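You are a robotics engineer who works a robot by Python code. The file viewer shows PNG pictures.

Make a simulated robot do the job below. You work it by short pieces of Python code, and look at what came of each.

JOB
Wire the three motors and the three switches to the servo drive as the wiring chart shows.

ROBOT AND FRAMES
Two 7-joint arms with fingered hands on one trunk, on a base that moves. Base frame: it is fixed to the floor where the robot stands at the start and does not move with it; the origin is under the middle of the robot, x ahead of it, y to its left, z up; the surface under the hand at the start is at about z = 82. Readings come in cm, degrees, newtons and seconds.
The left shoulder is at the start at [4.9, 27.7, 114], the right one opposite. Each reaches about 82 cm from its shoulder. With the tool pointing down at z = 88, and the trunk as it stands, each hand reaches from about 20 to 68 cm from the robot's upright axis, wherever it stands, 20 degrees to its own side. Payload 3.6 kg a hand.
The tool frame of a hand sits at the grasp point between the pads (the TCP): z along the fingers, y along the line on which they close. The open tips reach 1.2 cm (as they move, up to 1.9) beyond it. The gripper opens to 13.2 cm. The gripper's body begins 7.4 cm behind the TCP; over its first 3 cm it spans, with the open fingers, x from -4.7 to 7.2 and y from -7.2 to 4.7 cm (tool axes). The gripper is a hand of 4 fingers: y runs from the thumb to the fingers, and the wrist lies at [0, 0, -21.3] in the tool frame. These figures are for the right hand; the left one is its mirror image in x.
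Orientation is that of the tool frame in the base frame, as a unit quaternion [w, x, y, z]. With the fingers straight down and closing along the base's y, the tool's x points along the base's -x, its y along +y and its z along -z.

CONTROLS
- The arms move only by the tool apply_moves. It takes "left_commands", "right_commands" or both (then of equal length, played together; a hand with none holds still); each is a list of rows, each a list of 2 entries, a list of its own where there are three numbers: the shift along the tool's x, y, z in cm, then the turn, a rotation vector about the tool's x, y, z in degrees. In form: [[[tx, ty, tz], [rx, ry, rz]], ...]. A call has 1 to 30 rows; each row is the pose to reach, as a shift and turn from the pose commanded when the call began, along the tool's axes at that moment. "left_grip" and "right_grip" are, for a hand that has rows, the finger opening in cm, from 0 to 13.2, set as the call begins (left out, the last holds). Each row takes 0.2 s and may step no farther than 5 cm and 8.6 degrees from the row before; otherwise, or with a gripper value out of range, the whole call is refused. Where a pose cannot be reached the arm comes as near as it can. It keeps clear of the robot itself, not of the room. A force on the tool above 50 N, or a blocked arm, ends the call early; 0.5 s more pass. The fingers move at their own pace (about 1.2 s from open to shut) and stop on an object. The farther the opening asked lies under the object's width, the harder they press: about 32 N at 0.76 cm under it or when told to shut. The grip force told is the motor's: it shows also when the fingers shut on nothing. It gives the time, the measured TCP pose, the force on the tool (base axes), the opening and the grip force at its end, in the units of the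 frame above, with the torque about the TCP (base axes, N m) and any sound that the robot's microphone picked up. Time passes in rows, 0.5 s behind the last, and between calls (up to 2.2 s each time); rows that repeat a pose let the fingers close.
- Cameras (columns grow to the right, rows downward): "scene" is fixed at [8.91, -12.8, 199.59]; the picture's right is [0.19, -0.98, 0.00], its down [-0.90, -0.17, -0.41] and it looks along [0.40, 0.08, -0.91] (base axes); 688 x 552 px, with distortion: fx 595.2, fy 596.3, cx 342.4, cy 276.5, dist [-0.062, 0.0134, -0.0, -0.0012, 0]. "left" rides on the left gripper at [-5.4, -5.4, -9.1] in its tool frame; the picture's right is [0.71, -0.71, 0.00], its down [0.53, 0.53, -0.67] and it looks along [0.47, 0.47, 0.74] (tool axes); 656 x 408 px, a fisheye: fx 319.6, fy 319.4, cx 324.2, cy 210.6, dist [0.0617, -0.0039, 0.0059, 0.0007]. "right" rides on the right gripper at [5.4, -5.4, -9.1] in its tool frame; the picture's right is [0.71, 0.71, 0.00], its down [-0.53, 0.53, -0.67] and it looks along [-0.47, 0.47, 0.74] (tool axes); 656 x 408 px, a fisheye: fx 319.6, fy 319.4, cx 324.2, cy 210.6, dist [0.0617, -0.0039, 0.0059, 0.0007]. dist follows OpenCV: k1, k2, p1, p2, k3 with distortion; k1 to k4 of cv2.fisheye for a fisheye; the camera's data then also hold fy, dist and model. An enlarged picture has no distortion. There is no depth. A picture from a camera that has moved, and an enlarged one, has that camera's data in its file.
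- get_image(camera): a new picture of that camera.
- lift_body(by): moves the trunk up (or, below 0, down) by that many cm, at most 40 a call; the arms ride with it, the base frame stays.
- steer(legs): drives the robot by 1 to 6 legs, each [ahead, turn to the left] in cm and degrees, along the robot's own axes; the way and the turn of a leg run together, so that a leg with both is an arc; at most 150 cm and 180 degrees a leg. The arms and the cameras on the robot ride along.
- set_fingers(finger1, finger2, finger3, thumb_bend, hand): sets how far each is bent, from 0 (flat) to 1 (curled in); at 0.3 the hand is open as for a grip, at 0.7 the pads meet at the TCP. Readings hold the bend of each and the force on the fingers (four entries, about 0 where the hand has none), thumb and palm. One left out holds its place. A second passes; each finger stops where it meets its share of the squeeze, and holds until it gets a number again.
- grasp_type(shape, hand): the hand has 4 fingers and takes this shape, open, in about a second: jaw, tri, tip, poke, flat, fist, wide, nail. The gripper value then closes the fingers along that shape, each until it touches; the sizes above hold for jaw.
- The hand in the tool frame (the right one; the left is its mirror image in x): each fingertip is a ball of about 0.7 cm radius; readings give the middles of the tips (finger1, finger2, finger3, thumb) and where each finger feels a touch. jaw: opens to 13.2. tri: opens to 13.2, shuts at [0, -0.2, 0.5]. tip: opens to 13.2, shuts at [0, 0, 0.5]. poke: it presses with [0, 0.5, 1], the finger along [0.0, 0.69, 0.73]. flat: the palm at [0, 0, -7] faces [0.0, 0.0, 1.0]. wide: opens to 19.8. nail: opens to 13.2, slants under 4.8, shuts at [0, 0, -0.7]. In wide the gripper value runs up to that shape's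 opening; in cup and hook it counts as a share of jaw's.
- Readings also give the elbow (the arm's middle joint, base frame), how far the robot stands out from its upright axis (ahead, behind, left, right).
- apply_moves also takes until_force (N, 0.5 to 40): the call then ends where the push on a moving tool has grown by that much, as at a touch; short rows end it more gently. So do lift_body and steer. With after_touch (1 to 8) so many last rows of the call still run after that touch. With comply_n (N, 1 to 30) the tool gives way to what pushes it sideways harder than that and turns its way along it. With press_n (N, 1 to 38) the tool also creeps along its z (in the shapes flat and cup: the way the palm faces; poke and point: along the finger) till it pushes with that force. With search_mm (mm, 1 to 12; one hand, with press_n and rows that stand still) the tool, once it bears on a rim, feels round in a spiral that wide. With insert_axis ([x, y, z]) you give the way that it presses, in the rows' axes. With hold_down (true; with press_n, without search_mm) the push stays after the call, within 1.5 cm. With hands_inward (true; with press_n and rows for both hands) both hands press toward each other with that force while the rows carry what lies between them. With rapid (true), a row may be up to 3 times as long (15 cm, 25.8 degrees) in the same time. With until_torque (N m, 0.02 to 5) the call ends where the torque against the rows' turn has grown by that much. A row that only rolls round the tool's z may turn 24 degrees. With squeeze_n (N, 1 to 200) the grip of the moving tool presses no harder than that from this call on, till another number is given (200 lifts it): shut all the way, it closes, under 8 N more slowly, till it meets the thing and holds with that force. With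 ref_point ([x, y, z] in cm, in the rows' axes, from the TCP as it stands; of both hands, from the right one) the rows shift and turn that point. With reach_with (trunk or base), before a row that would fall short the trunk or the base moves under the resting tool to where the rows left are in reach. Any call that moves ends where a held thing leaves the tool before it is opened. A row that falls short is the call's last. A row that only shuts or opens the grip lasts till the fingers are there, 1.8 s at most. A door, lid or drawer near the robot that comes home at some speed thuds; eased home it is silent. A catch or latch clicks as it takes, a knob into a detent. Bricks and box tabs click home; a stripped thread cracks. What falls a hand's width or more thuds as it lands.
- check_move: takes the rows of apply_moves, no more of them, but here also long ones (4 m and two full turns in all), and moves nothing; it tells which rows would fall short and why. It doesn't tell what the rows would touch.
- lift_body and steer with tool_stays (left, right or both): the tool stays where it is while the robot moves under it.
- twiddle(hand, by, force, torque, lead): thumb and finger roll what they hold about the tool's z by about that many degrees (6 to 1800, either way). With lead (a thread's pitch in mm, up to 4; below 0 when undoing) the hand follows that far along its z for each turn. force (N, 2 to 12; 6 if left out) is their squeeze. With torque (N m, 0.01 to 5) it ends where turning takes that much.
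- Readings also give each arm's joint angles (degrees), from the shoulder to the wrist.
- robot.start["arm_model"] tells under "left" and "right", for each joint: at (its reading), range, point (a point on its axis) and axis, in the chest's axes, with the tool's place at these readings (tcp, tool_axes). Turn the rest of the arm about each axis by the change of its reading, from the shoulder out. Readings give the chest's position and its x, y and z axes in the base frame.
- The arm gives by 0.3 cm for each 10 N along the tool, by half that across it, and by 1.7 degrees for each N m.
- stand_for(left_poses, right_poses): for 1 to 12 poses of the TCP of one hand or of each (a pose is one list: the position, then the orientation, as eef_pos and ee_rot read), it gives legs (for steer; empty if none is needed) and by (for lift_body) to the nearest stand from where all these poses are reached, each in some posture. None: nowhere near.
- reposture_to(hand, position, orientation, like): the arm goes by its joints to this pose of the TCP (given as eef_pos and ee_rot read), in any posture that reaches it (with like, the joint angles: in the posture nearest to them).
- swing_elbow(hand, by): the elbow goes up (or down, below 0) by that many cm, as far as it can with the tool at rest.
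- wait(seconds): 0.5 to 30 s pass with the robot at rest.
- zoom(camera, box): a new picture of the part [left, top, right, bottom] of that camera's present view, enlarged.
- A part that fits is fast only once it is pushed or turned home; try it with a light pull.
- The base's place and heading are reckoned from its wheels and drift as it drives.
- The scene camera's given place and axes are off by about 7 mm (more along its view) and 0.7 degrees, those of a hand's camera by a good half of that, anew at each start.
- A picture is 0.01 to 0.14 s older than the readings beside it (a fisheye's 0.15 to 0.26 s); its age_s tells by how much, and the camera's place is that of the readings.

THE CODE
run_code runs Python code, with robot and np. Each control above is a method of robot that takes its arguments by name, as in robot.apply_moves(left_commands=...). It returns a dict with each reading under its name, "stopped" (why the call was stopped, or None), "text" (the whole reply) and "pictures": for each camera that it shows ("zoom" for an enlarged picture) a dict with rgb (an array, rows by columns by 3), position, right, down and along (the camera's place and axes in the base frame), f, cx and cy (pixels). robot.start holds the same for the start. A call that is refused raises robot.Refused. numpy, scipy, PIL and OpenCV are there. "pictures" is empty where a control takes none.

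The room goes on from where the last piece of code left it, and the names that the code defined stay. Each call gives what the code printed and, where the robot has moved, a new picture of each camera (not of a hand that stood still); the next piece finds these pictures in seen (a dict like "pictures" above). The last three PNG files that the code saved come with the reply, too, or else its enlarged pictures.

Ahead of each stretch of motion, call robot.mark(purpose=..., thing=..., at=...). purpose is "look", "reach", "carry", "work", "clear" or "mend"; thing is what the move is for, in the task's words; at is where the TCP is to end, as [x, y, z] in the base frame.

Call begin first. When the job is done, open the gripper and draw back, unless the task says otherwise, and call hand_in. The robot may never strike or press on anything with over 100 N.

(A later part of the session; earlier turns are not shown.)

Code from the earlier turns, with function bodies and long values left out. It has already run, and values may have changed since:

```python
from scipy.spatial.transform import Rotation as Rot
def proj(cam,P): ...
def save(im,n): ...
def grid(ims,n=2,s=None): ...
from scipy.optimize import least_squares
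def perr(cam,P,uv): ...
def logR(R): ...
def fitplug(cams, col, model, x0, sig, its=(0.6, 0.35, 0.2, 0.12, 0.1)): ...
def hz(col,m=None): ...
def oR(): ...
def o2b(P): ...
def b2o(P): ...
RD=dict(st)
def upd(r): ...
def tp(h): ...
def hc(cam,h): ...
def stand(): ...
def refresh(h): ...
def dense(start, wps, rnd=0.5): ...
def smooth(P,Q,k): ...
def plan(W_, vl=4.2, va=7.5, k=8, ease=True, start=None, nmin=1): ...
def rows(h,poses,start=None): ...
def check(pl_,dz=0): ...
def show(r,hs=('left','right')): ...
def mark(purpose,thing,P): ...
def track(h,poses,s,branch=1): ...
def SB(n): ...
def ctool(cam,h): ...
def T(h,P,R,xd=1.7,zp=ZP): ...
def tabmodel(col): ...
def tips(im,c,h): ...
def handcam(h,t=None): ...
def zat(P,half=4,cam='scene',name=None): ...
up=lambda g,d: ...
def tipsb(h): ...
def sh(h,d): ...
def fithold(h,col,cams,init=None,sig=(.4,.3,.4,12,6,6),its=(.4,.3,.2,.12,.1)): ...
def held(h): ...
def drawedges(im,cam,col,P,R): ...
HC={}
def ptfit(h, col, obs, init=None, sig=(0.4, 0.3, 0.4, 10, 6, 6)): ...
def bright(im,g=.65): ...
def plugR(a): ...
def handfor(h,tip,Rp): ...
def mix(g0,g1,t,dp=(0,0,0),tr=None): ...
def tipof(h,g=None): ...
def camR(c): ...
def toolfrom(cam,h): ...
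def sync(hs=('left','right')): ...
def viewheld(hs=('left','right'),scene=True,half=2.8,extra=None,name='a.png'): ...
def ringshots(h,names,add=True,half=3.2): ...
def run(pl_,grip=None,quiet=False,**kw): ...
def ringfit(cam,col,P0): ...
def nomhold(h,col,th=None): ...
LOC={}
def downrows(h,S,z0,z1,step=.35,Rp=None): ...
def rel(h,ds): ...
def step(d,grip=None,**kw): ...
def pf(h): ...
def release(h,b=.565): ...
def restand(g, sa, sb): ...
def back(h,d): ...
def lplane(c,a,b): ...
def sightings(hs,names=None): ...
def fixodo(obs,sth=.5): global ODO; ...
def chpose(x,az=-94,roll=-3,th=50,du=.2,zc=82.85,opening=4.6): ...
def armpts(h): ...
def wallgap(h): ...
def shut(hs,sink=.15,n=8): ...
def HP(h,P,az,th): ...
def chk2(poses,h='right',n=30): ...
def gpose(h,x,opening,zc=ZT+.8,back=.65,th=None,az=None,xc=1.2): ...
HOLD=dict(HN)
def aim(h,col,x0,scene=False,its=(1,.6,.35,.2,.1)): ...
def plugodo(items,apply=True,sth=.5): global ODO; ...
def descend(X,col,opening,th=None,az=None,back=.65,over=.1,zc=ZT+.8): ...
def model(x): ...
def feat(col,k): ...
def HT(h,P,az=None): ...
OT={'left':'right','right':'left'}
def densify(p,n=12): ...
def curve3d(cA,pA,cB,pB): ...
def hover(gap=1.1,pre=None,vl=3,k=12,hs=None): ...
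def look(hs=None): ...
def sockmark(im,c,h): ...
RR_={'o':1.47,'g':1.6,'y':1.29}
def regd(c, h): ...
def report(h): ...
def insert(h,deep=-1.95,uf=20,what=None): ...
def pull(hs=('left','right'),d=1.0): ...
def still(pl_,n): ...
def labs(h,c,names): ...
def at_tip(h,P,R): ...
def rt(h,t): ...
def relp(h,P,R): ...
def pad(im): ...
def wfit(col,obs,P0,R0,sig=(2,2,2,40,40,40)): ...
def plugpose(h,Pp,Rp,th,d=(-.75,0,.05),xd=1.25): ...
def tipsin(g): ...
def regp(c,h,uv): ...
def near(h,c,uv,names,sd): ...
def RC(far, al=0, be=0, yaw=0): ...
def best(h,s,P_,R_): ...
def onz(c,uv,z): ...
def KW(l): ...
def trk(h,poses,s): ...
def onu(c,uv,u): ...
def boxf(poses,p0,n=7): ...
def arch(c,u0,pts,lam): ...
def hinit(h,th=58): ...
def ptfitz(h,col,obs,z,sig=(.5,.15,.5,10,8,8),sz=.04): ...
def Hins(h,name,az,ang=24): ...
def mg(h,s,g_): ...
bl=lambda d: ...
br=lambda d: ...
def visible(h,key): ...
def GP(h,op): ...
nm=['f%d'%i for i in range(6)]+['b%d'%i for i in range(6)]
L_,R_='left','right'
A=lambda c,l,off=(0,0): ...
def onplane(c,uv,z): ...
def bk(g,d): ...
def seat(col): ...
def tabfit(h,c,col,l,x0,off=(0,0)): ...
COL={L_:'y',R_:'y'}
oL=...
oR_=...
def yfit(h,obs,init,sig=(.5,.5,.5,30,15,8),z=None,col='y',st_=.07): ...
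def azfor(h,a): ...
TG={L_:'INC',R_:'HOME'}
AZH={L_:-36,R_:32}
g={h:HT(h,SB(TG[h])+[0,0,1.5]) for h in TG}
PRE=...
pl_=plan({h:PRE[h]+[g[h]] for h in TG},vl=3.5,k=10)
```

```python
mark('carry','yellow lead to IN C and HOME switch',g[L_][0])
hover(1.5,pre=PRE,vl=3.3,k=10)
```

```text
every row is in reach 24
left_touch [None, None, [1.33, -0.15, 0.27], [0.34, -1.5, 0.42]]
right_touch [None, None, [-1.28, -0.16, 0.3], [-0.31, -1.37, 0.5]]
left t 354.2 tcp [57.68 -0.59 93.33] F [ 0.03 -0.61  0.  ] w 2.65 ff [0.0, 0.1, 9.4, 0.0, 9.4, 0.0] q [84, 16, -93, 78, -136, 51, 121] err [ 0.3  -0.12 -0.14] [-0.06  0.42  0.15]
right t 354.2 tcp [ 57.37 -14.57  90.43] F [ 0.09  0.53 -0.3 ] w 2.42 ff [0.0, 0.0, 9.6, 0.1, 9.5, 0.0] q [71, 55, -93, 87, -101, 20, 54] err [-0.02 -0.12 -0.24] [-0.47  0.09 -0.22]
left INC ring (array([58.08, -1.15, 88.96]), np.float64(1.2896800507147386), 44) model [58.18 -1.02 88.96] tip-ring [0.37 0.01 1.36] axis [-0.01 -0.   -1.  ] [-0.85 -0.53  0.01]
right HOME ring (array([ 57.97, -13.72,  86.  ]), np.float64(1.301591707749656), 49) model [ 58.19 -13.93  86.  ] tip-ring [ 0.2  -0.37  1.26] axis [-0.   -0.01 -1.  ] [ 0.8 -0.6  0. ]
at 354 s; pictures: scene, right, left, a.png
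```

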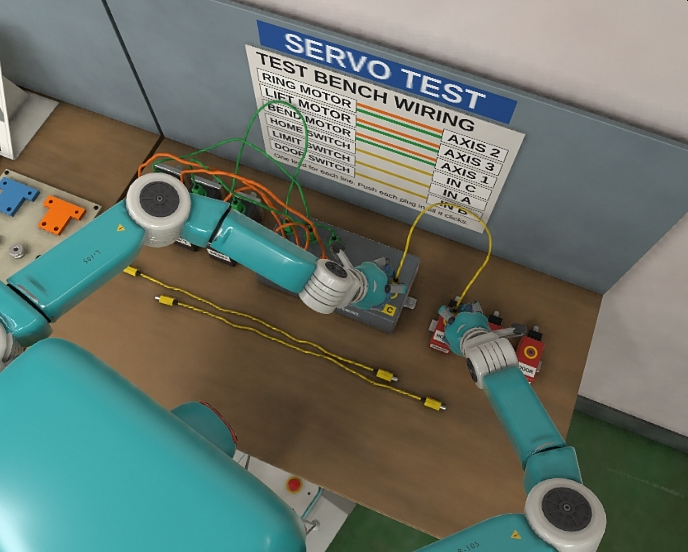

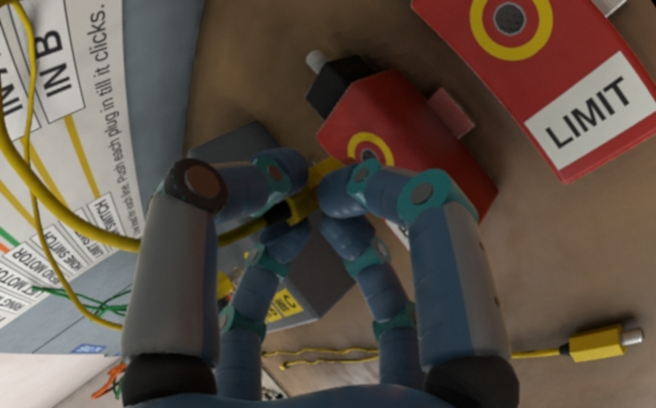

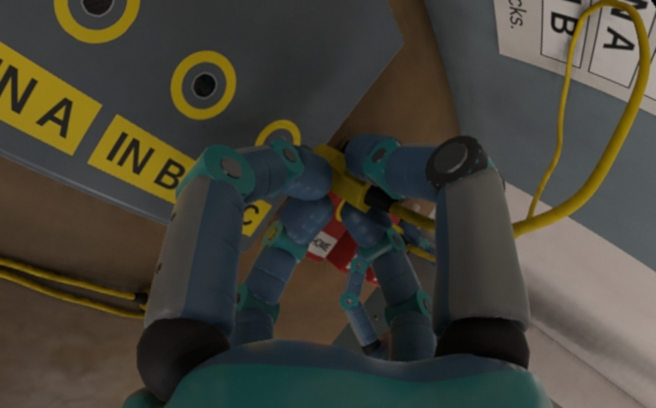

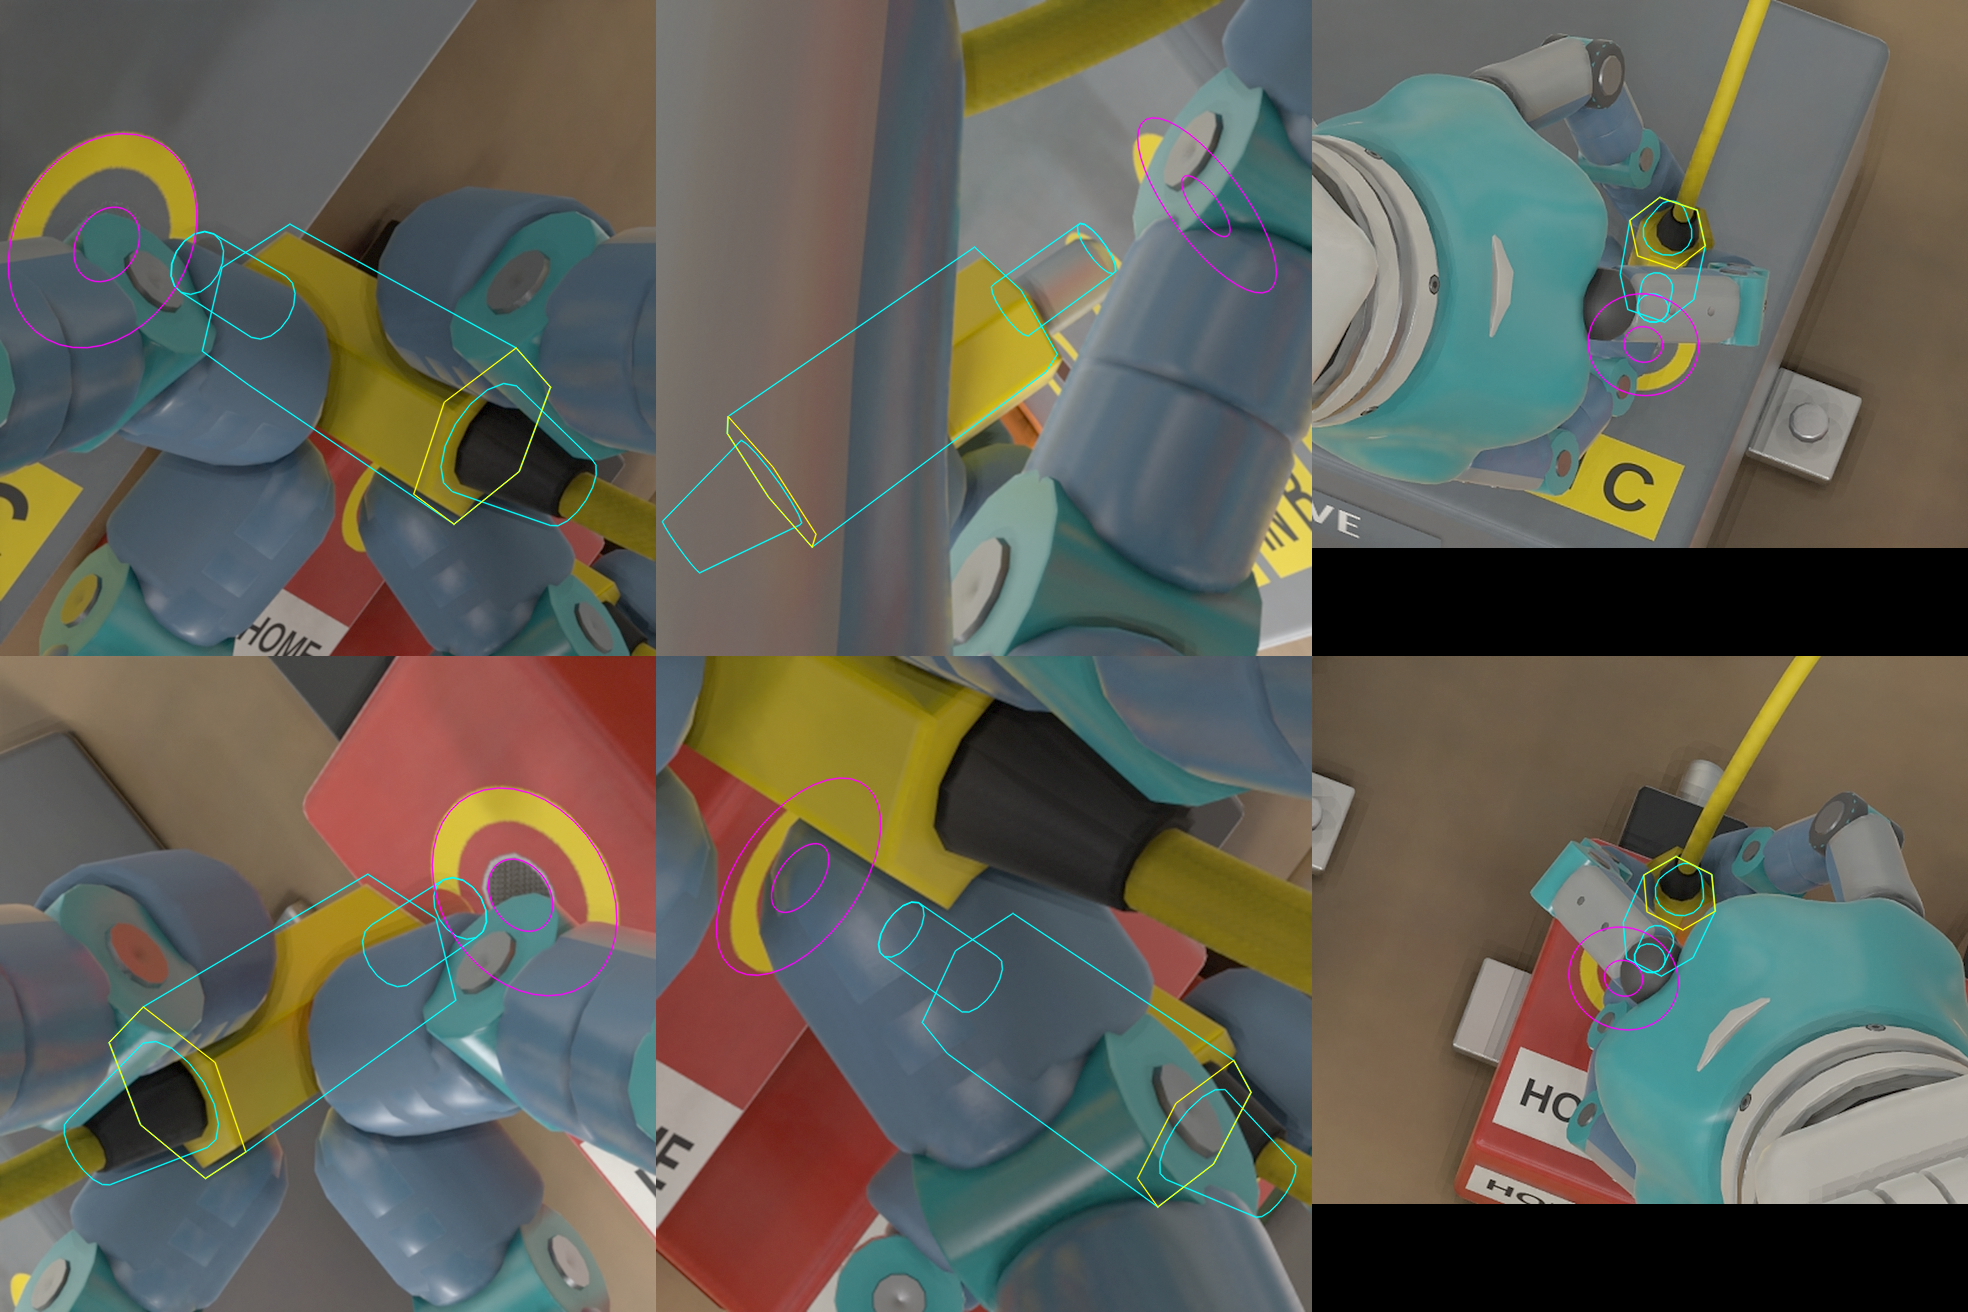

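```python
V={}
for h in TG:
    Pp,Rp=held(h);V[h]=[zat(Pp+Rp[:,0]*.4,2.6,h),zat(Pp+Rp[:,0]*(1.8 if h==L_ else -1.),2.8,OT[h]),zat(Pp+Rp[:,0]*.3,2.2)]
    save(grid([pad(bright(c['rgb'])) for c in V[h]],3),h[0]+'.png')
    for c in V[h]: print(h,labs(h,c,nm+['tip','rel']),proj(c,LOC[h])[0].round())
```

```text
left {'f0': [216, 382], 'f1': [161, 341], 'f2': [184, 242], 'f3': [265, 190], 'f4': [315, 238], 'f5': [290, 331], 'b0': [461, 548], 'b1': [413, 512], 'b2': [449, 402], 'b3': [535, 338], 'b4': [576, 384], 'b5': [539, 485], 'tip': [155, 237], 'rel': [601, 510]} [ 47. 215.]
left {'f0': [380, 391], 'f1': [365, 414], 'f2': [308, 360], 'f3': [264, 282], 'f4': [275, 256], 'f5': [334, 310], 'b0': [74, 620], 'b1': [69, 636], 'b2': [13, 573], 'b3': [-39, 492], 'b4': [-38, 471], 'b5': [19, 535], 'tip': [430, 258], 'rel': [-97, 636]} [568. 204.]
left {'f0': [352, 330], 'f1': [315, 318], 'f2': [308, 283], 'f3': [337, 260], 'f4': [374, 273], 'f5': [381, 308], 'b0': [363, 277], 'b1': [325, 264], 'b2': [317, 228], 'b3': [347, 205], 'b4': [385, 218], 'b5': [393, 254], 'tip': [340, 316], 'rel': [359, 222]} [331. 352.]
right {'f0': [393, 183], 'f1': [475, 236], 'f2': [498, 334], 'f3': [442, 372], 'f4': [368, 320], 'f5': [342, 229], 'b0': [123, 342], 'b1': [209, 409], 'b2': [246, 516], 'b3': [198, 548], 'b4': [120, 484], 'b5': [82, 385], 'tip': [503, 224], 'rel': [58, 517]} [576. 209.]
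right {'f0': [195, 161], 'f1': [161, 232], 'f2': [103, 272], 'f3': [77, 239], 'f4': [111, 164], 'f5': [171, 125], 'b0': [421, 313], 'b1': [381, 388], 'b2': [323, 432], 'b3': [302, 402], 'b4': [342, 324], 'b5': [403, 279], 'tip': [55, 142], 'rel': [445, 414]} [-51.  88.]
right {'f0': [369, 274], 'f1': [372, 310], 'f2': [340, 328], 'f3': [305, 310], 'f4': [302, 274], 'f5': [334, 256], 'b0': [391, 226], 'b1': [394, 263], 'b2': [362, 282], 'b3': [326, 264], 'b4': [323, 227], 'b5': [355, 209], 'tip': [329, 310], 'rel': [366, 229]} [303. 330.]
at 354 s; pictures: l.png, r.png
```

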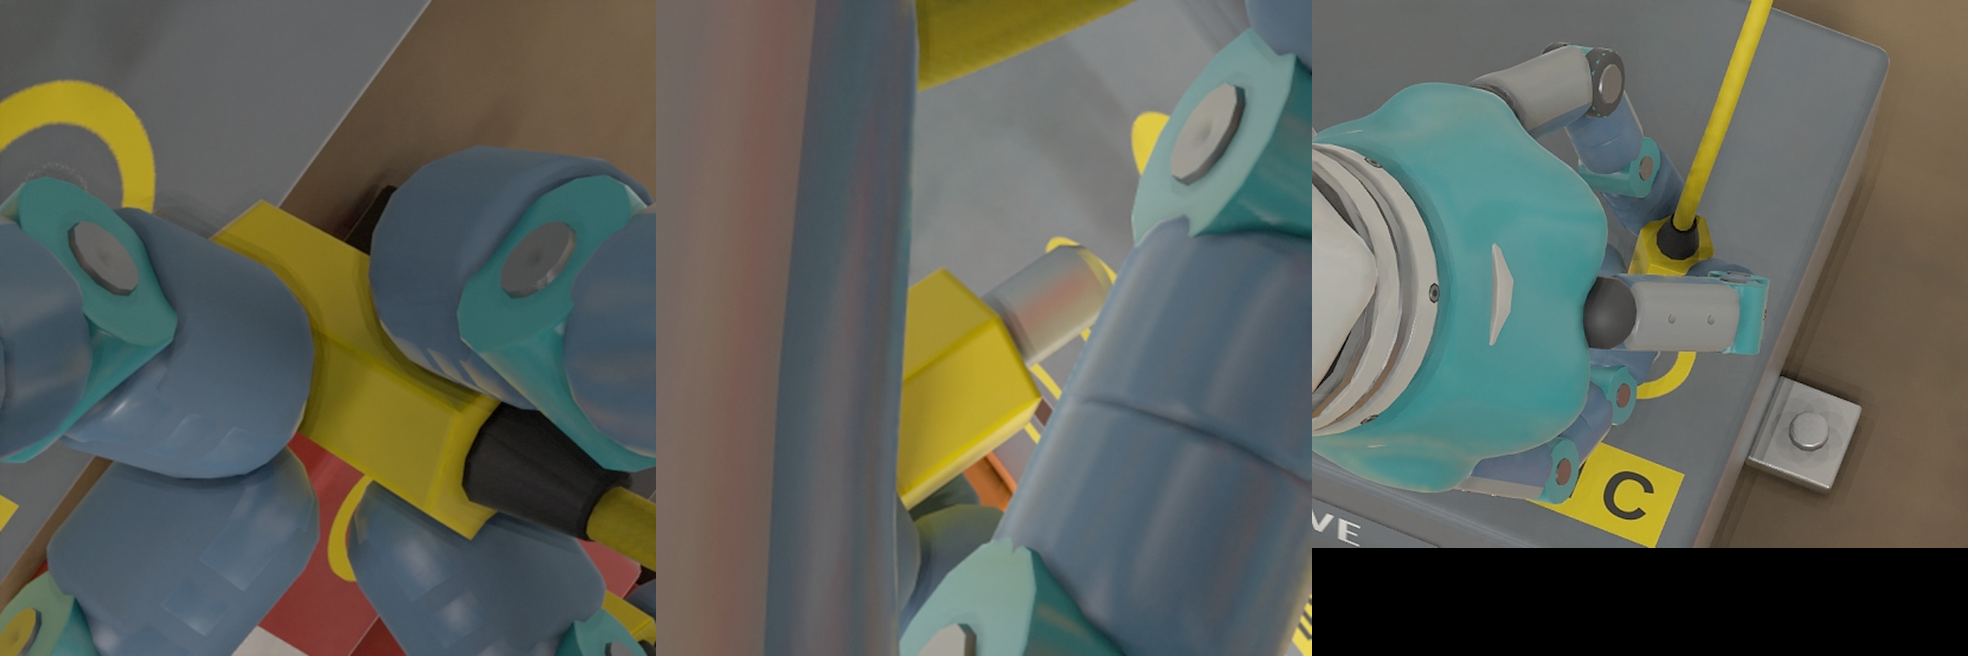

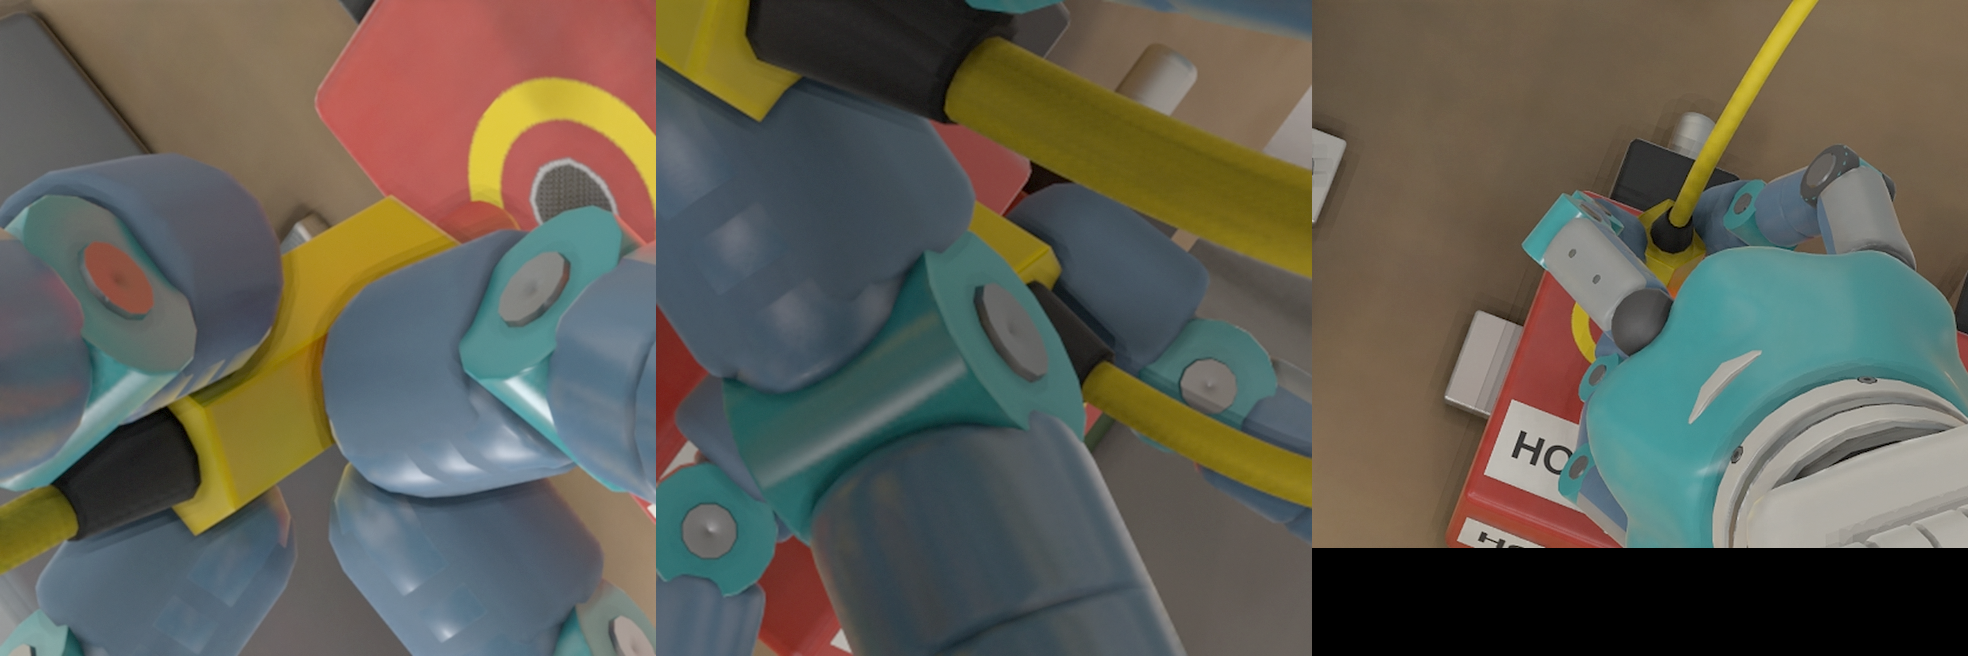

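```python
ims=[];VR={}
for h in TG:
    VR[h]=[zat(LOC[h],2.2,h),zat(LOC[h],2.2,OT[h]),V[h][2]]
    for c in VR[h]:
        f=ringfit(c,'y',LOC[h]);print(h,f,None if f is None else f[0]-LOC[h]);im=bright(c['rgb']);sockmark(im,c,h);ims.append(pad(im))
save(grid(ims,3),'a.png');print(RR_)
```

```text
left (array([58.08, -1.14, 88.96]), np.float64(1.289922318257563), 44) [0.   0.01 0.  ]
left (array([58.  , -0.68, 88.96]), np.float64(1.2892568231086894), 16) [-0.08  0.48  0.  ]
left (array([58.19, -1.04, 88.96]), np.float64(1.2894982040357281), 23) [0.11 0.12 0.  ]
right (array([ 57.97, -13.71,  86.  ]), np.float64(1.3039022029662761), 49) [-0.  0.  0.]
right (array([ 58.14, -13.96,  86.  ]), np.float64(1.3338648105949993), 32) [ 0.17 -0.25  0.  ]
right (array([ 58.2 , -13.93,  86.  ]), np.float64(1.289784981217802), 18) [ 0.23 -0.22  0.  ]
{'o': 1.47, 'g': 1.6, 'y': 1.29}
at 354 s; pictures: a.png
```

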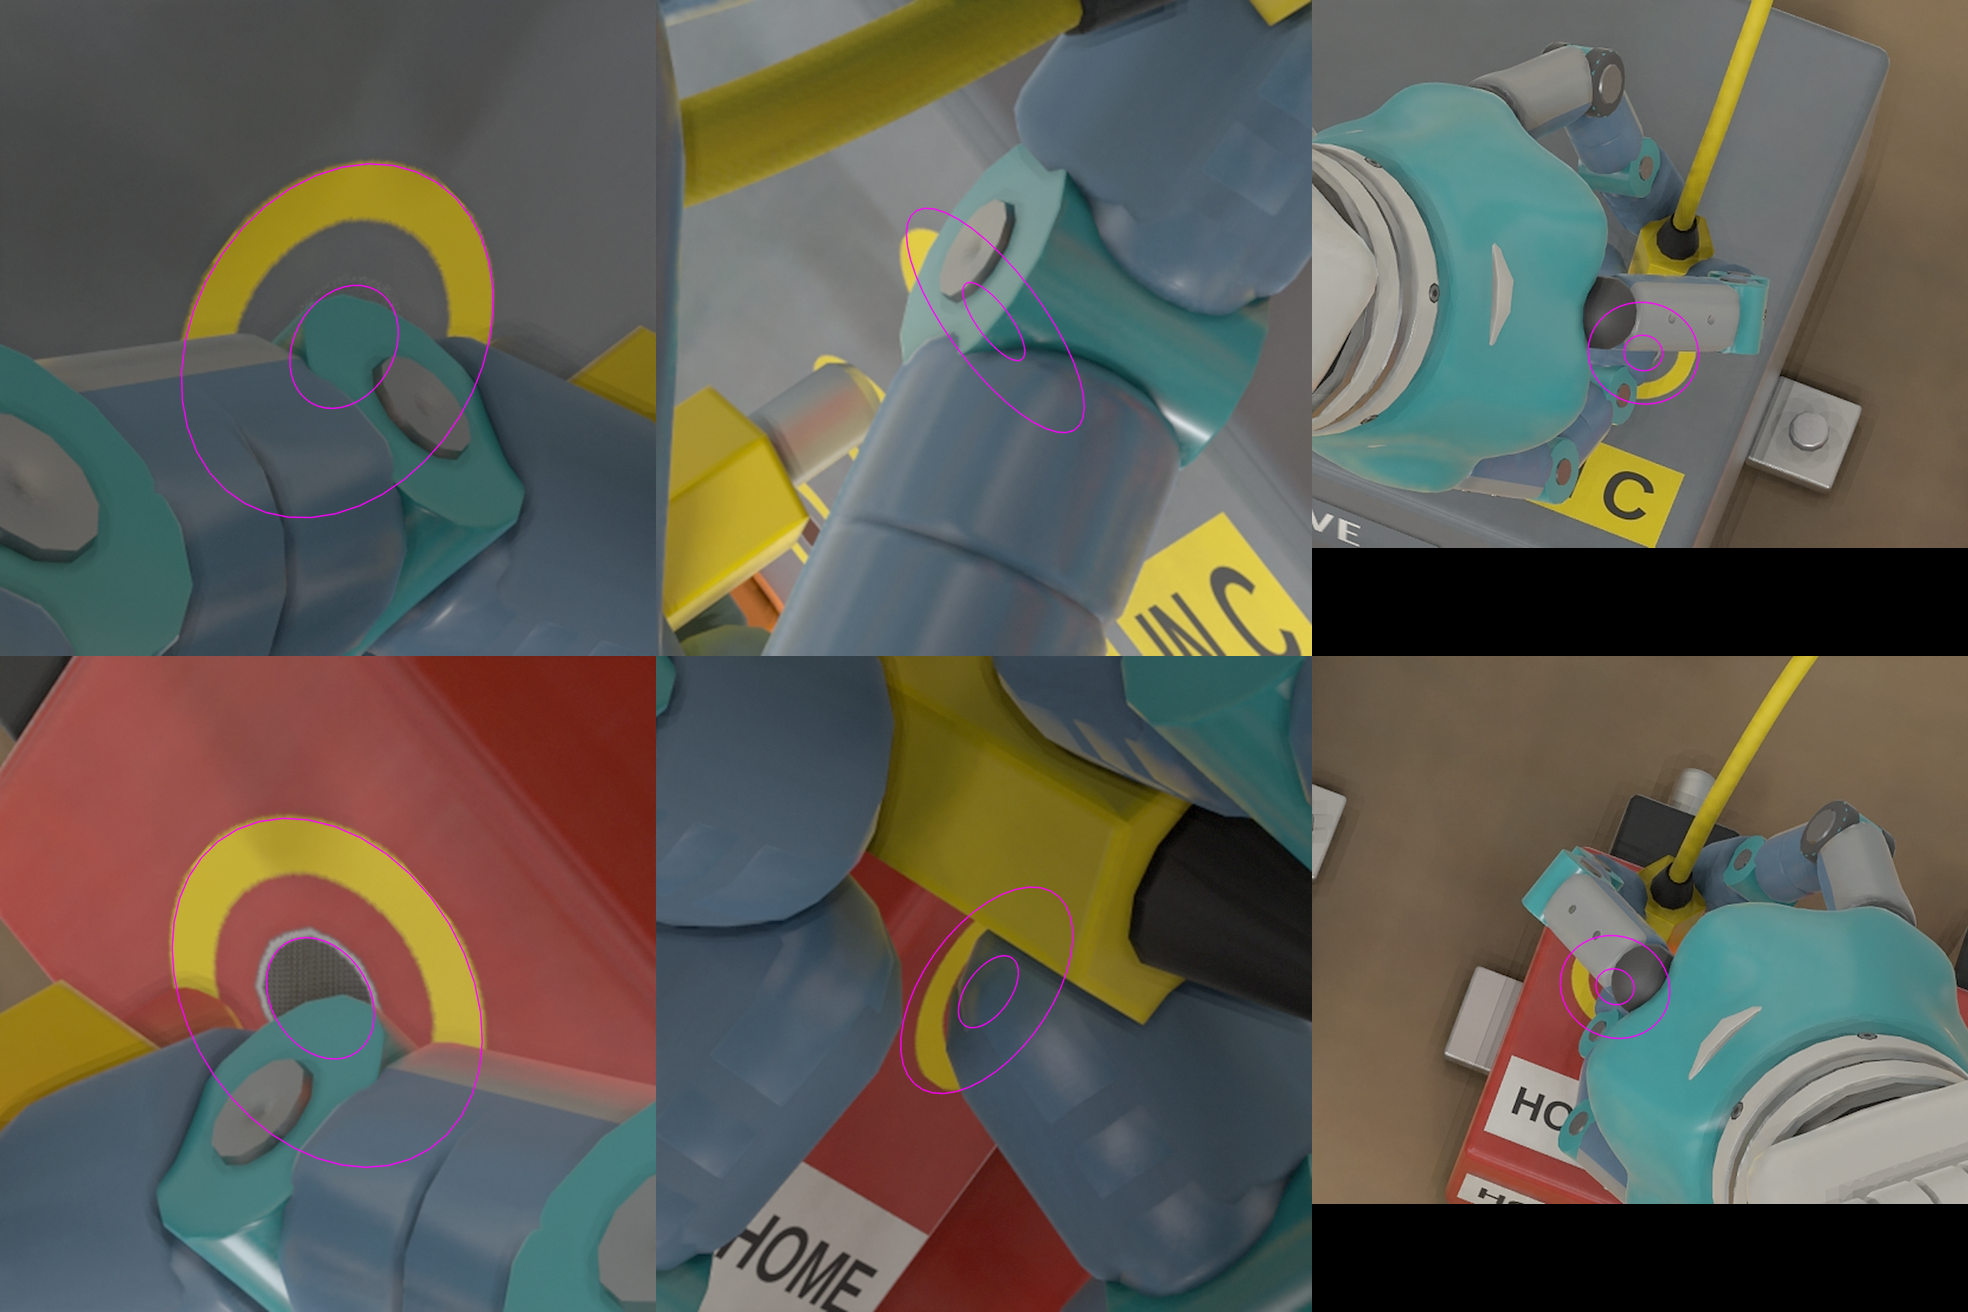

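```python
def jfit(h,views,init=None,col='y',sig=(.4,.4,.4,15,8,8),sz=.15,st_=.1,touch=False,scale=.975):
    # views: [(cam,ringP(seen on nominal plane) or None,ringsd,[(feat,uv,sd)])], first = own camera
    P0,R0_=init or HOLD[h];p,R=tp(h);ft_=np.array(RD[h+'_fingertips'])[2:4];d=ft_[1]-ft_[0];d/=np.linalg.norm(d);mid=ft_.mean(0);S0_=SB(TG[h]);nv=len(views)
    loc=lambda x:(P0+R0_@x[:3],R0_@Rot.from_rotvec(np.radians(x[3:6])).as_matrix())
    def f(x,det=False):
        a,b=loc(x);S=S0_+x[7:10];r=[];dd=[]
        for i,(c,rp,rs,ob) in enumerate(views):
            sh=np.zeros(3) if i==0 else x[10+3*(i-1):13+3*(i-1)]
            e=[perr(c,p+R@(a+b@feat(col,k)*x[6])+sh,np.array(uv,float))/s for k,uv,s in ob];dd.append([round(float(np.linalg.norm(e_)*o_[2]),2) for e_,o_ in zip(e,ob)]);r+=e
            if rp is not None: e=perr(c,S+sh,proj(c,rp)[0]);r.append(e/rs);dd[-1].append('ring %.2f'%np.linalg.norm(e))
        if det: return dd
        q=a+b[:,0]*((mid-a)@b[:,0]);r+=[x[:6]/np.array(sig),[(q-mid)@d/st_,(x[6]-scale)/.015,x[9]/sz],x[7:9]/.6,x[10:]/.3]
        if touch: r.append([((p+R@(a+b@feat(col,'tip')))[2]-S[2])/.04])
        return np.concatenate(r)
    s=least_squares(f,np.r_[np.zeros(6),1,np.zeros(3*nv)]);C=np.linalg.inv(s.jac.T@s.jac)
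    def rel_(x): a,b=loc(x);return p+R@(a+b@feat(col,'tip'))-S0_-x[7:10]
    J=np.array([(rel_(s.x+1e-4*e)-rel_(s.x))/1e-4 for e in np.eye(len(s.x))]).T;a,b=loc(s.x)
    print(h,'x',s.x[:7],'ring',s.x[7:10],'shifts',s.x[10:],'\n  res',f(s.x,True),'\n  tip-ring',rel_(s.x),'sd',np.sqrt(np.diag(J@C@J.T)),'axis',R@b[:,0],'off axis',round(np.degrees(np.arccos(b[2,0])),1),'tips',((np.array(RD[h+'_fingertips'])-a)@b).round(2).tolist())
    return (a,b),S0_+s.x[7:10]
sh_=lambda l,off:[(k,np.array(u,float)-[off,0],s) for k,u,s in l]
vL=[(V[L_][0],np.array([58.08,-1.14,88.96]),.025,[('f3',(262,199),.025),('b2',(449,424),.07),('b1',(425,512),.05),('b0',(471,539),.025)]),
    (V[L_][1],np.array([58.0,-.68,88.96]),.07,sh_([('f4',(945,268),.03),('f5',(1001,321),.03),('f0',(1039,398),.03),('tip',(1090,278),.07)],656)),
    (V[L_][2],np.array([58.19,-1.04,88.96]),.04,sh_([('b5',(1712,250),.05),('b2',(1640,229),.08),('b4',(1705,217),.08),('rel',(1684,226),.06)],1312))]
vR=[(V[R_][0],np.array([57.97,-13.71,86]),.025,[('f0',(391,195),.025),('b1',(205,403),.04),('b2',(237,505),.04),('b3',(193,534),.025)]),
    (V[R_][1],np.array([58.14,-13.96,86]),.06,sh_([('b0',(1060,272),.04),('b5',(1050,245),.04),('rel',(1100,378),.05)],656)),
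    (V[R_][2],np.array([58.2,-13.93,86]),.05,sh_([('b5',(1668,199),.06),('b4',(1640,216),.06),('b3',(1645,255),.07),('rel',(1680,220),.06)],1312))]
JL=jfit(L_,vL);JR=jfit(R_,vR)
```

```text
left x [ 0.02  0.04 -0.07 -3.47 -3.45 -0.37  0.96] ring [-0.11 -0.01  0.12] shifts [-0.11  0.11 -0.05  0.06 -0.03  0.02] 
  res [[0.0, 0.1, 0.02, 0.01, 'ring 0.00'], [0.02, 0.03, 0.03, 0.01, 'ring 0.03'], [0.05, 0.01, 0.04, 0.08, 'ring 0.01']] 
  tip-ring [ 0.31 -0.05  1.22] sd [0.04 0.09 0.05] axis [-0.04  0.05 -1.  ] off axis 44.4 tips [[0.14, -0.17, 1.56], [0.0, 0.9, 1.33], [-0.8, 1.07, -0.27], [-0.85, -1.24, 0.27]]
right x [ 0.06 -0.05 -0.13 -0.3  -0.48 -2.43  0.97] ring [-0.24  0.09  0.14] shifts [ 0.15 -0.02 -0.13  0.16 -0.08  0.08] 
  res [[0.0, 0.04, 0.02, 0.02, 'ring 0.00'], [0.07, 0.02, 0.07, 'ring 0.04'], [0.04, 0.06, 0.08, 0.05, 'ring 0.01']] 
  tip-ring [ 0.15 -0.06  1.05] sd [0.05 0.09 0.05] axis [-0.04  0.01 -1.  ] off axis 42.7 tips [[-0.2, 0.03, 1.54], [-0.09, -1.02, 1.19], [-1.04, -1.08, -0.42], [-1.06, 1.24, 0.35]]
at 354 s; pictures: none, as the robot has not moved
```

```python
HOLD[L_],LOC[L_]=JL;HOLD[R_],LOC[R_]=JR
AZ={h:azfor(h,AZH[h]) for h in TG}
pl_={h:downrows(h,LOC[h],.8,.8,Rp=plugR(AZ[h]))[:1]+downrows(h,LOC[h],.5,.35,Rp=plugR(AZ[h])) for h in TG}
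mark('carry','yellow lead to IN C and HOME switch',pl_[L_][-1][0])
r=run(pl_)
def look3(h,half=2.6,oth=1.8):
    Pp,Rp=held(h);V[h]=[zat(Pp+Rp[:,0]*.8,half,h),zat(Pp+Rp[:,0]*oth,2.8,OT[h]),zat(Pp+Rp[:,0]*.3,2.2)];ims=[]
    for c in V[h]:
        im=drawedges(bright(c['rgb']),c,COL[h],Pp,Rp);sockmark(im,c,h);ims.append(pad(im))
    report(h);return ims
save(grid(look3(L_)+look3(R_),3),'a.png')
```

```text
left_touch [None, None, [1.31, -0.2, 0.34], [0.24, -1.49, 0.39]]
right_touch [None, None, [-1.32, -0.21, 0.33], [-0.28, -1.38, 0.39]]
left t 355.3 tcp [57.25 -0.47 92.26] F [-0.46 -0.71 -0.2 ] w 2.64 ff [0.1, 0.1, 9.3, 0.0, 9.2, 0.0] q [82, 16, -94, 80, -144, 52, 128] err [ 0.01 -0.07 -0.14] [-0.02  0.13 -0.13]
right t 355.3 tcp [ 57.18 -14.61  89.85] F [-0.29 -0.06 -0.1 ] w 2.49 ff [0.0, 0.0, 8.9, 0.0, 9.0, 0.1] q [70, 55, -94, 87, -101, 18, 51] err [ 0.06 -0.09  0.15] [0.3  0.04 0.16]
left tip-ring [ 0.   -0.08  0.21] axis [-0. -0. -1.] [-0.8 -0.6  0. ]
right tip-ring [ 0.06 -0.07  0.5 ] axis [-0.    0.01 -1.  ] [ 0.83 -0.55 -0.  ]
at 355 s; pictures: scene, right, left, a.png
```

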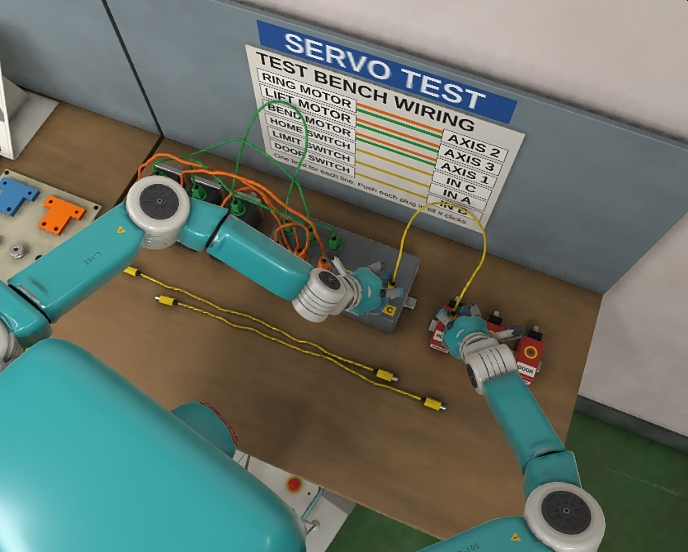

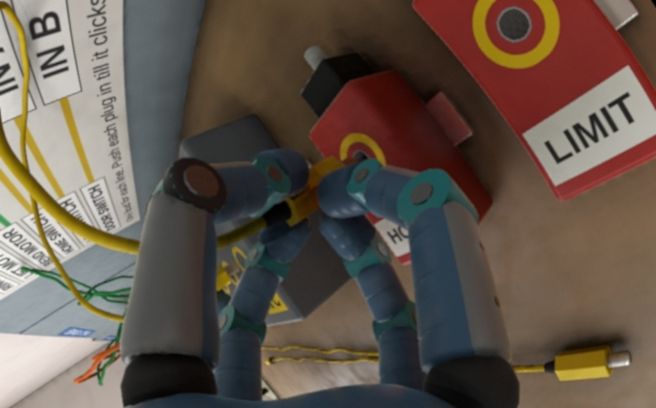

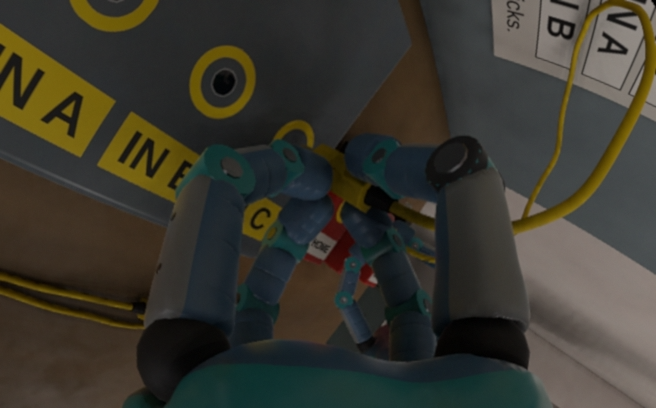

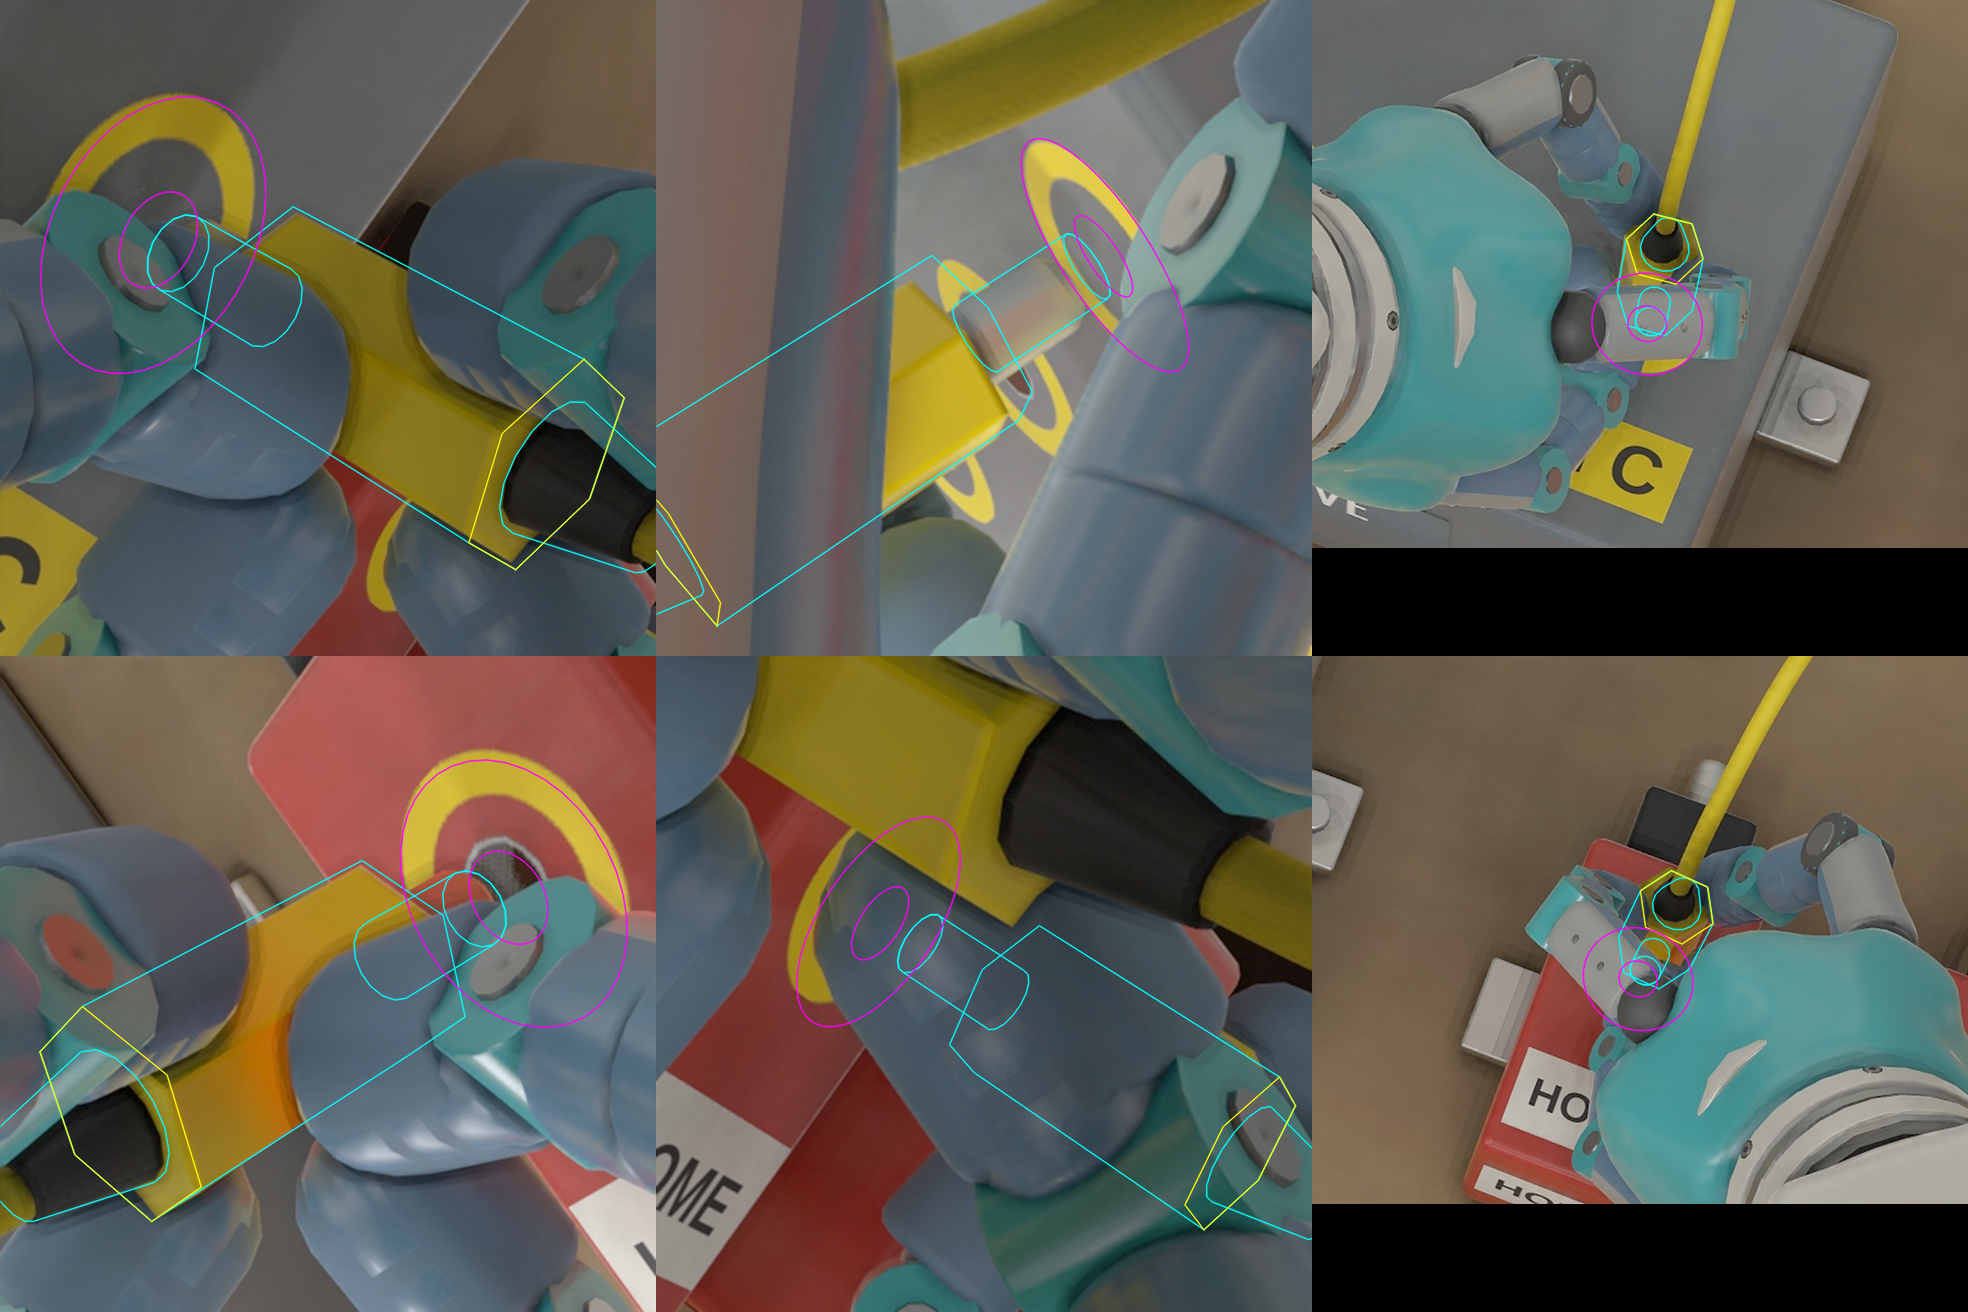

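```python
def push(h,d=(0,0),deep=-1.95,uf=17,what=None):
    S=LOC[h]+[d[0],d[1],0];z0=min(.3,(tipof(h)-S)[2])
    pl_={h:downrows(h,S,z0,deep,step=.4,Rp=plugR(AZ[h]))};mark('work',what or('yellow plug into '+TG[h]),pl_[h][-1][0])
    r=run(pl_,until_force=uf);print(h,'depth',tipof(h)-LOC[h],'HEARD',r.get('heard'));return r.get('heard')
push(L_,(0,.08),what='yellow plug into IN C')
save(grid(look3(L_),3),'a.png')
```

```text
left_touch [None, None, [1.27, -0.15, 0.3], [0.22, -1.33, 0.31]]
right_touch [None, None, [-1.45, -0.17, 0.29], [-0.32, -1.38, 0.35]]
left t 357.2 tcp [57.22 -0.35 90.62] F [-1.17 -0.76  9.  ] w 2.73 ff [0.1, 0.1, 21.2, 0.0, 21.4, 0.1] q [80, 15, -94, 79, -147, 51, 129] err [-0.03 -0.03  0.52] [-0.21 -0.48  0.03]
left depth [-0.    0.04 -1.42] HEARD None
left tip-ring [-0.    0.04 -1.42] axis [ 0.01 -0.   -1.  ] [-0.8 -0.6 -0. ]
at 357 s; pictures: scene, left, a.png
```

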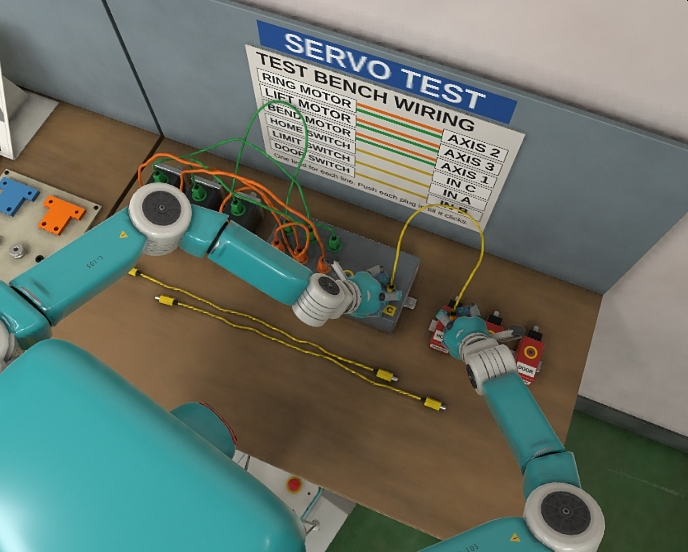

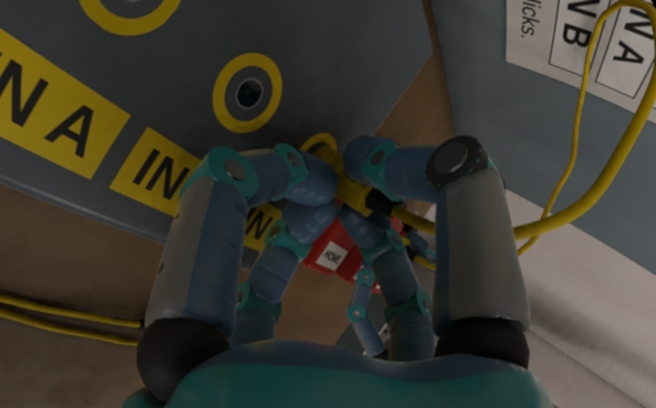

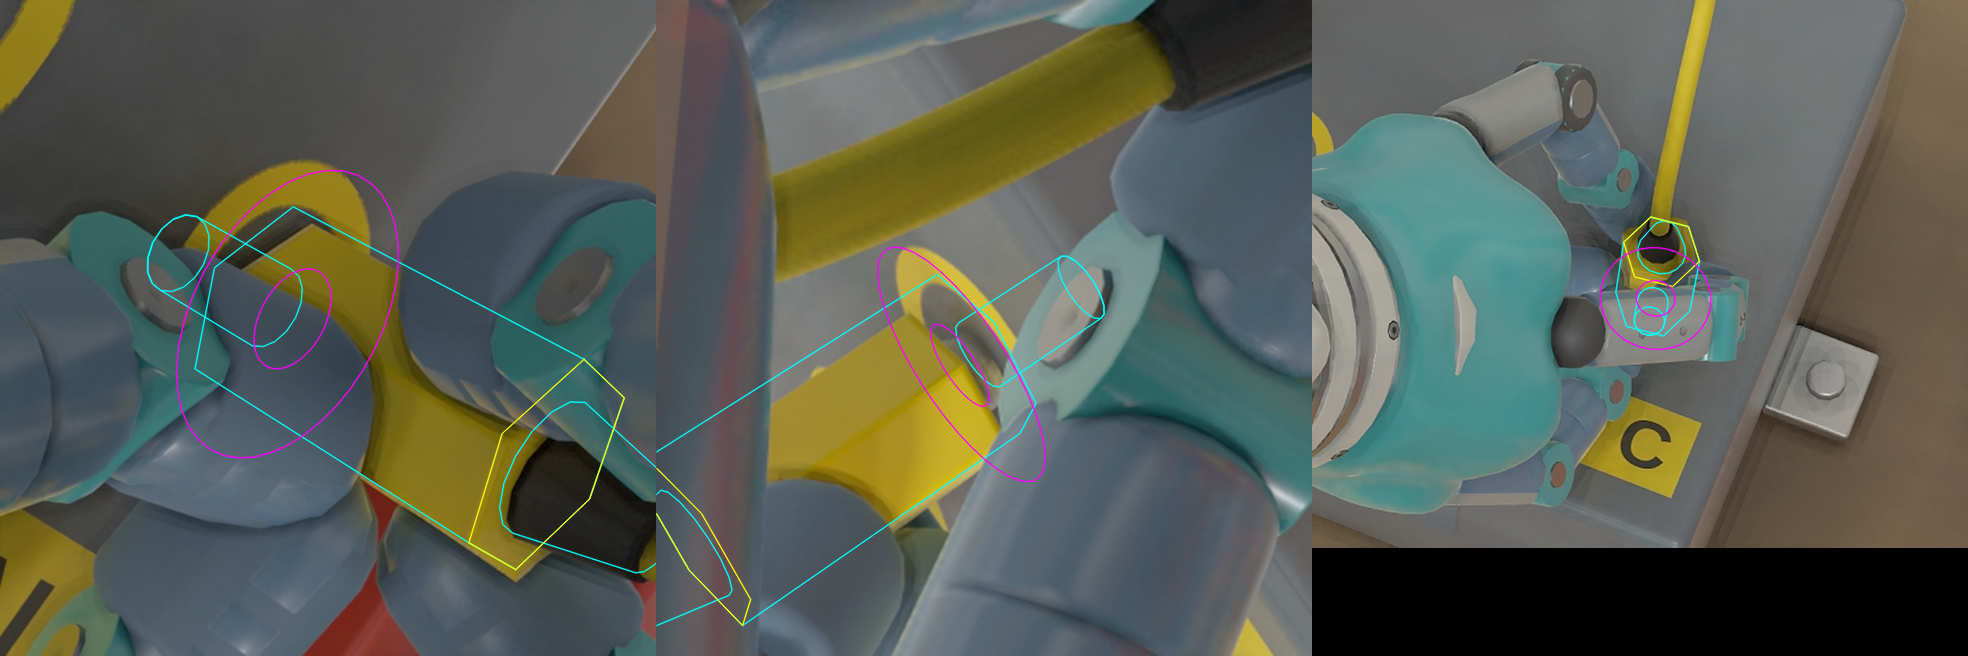

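```python
r=step({L_:[[0,0,-.25],[0,0,-.5]]},until_force=13);print(r.get('heard'),tipof(L_)-LOC[L_])
save(grid(look3(L_),3),'a.png')
```

```text
heard snap
left t 358.1 tcp [57.2  -0.4  90.47] F [ 0.21 -0.98 14.6 ] w 2.71 ff [0.0, 0.1, 20.4, 0.0, 20.4, 0.0]
snap [-0.   -0.01 -1.57]
left tip-ring [-0.   -0.01 -1.57] axis [ 0.01 -0.   -1.  ] [-0.8  -0.6  -0.01]
at 358 s; pictures: scene, a.png
```

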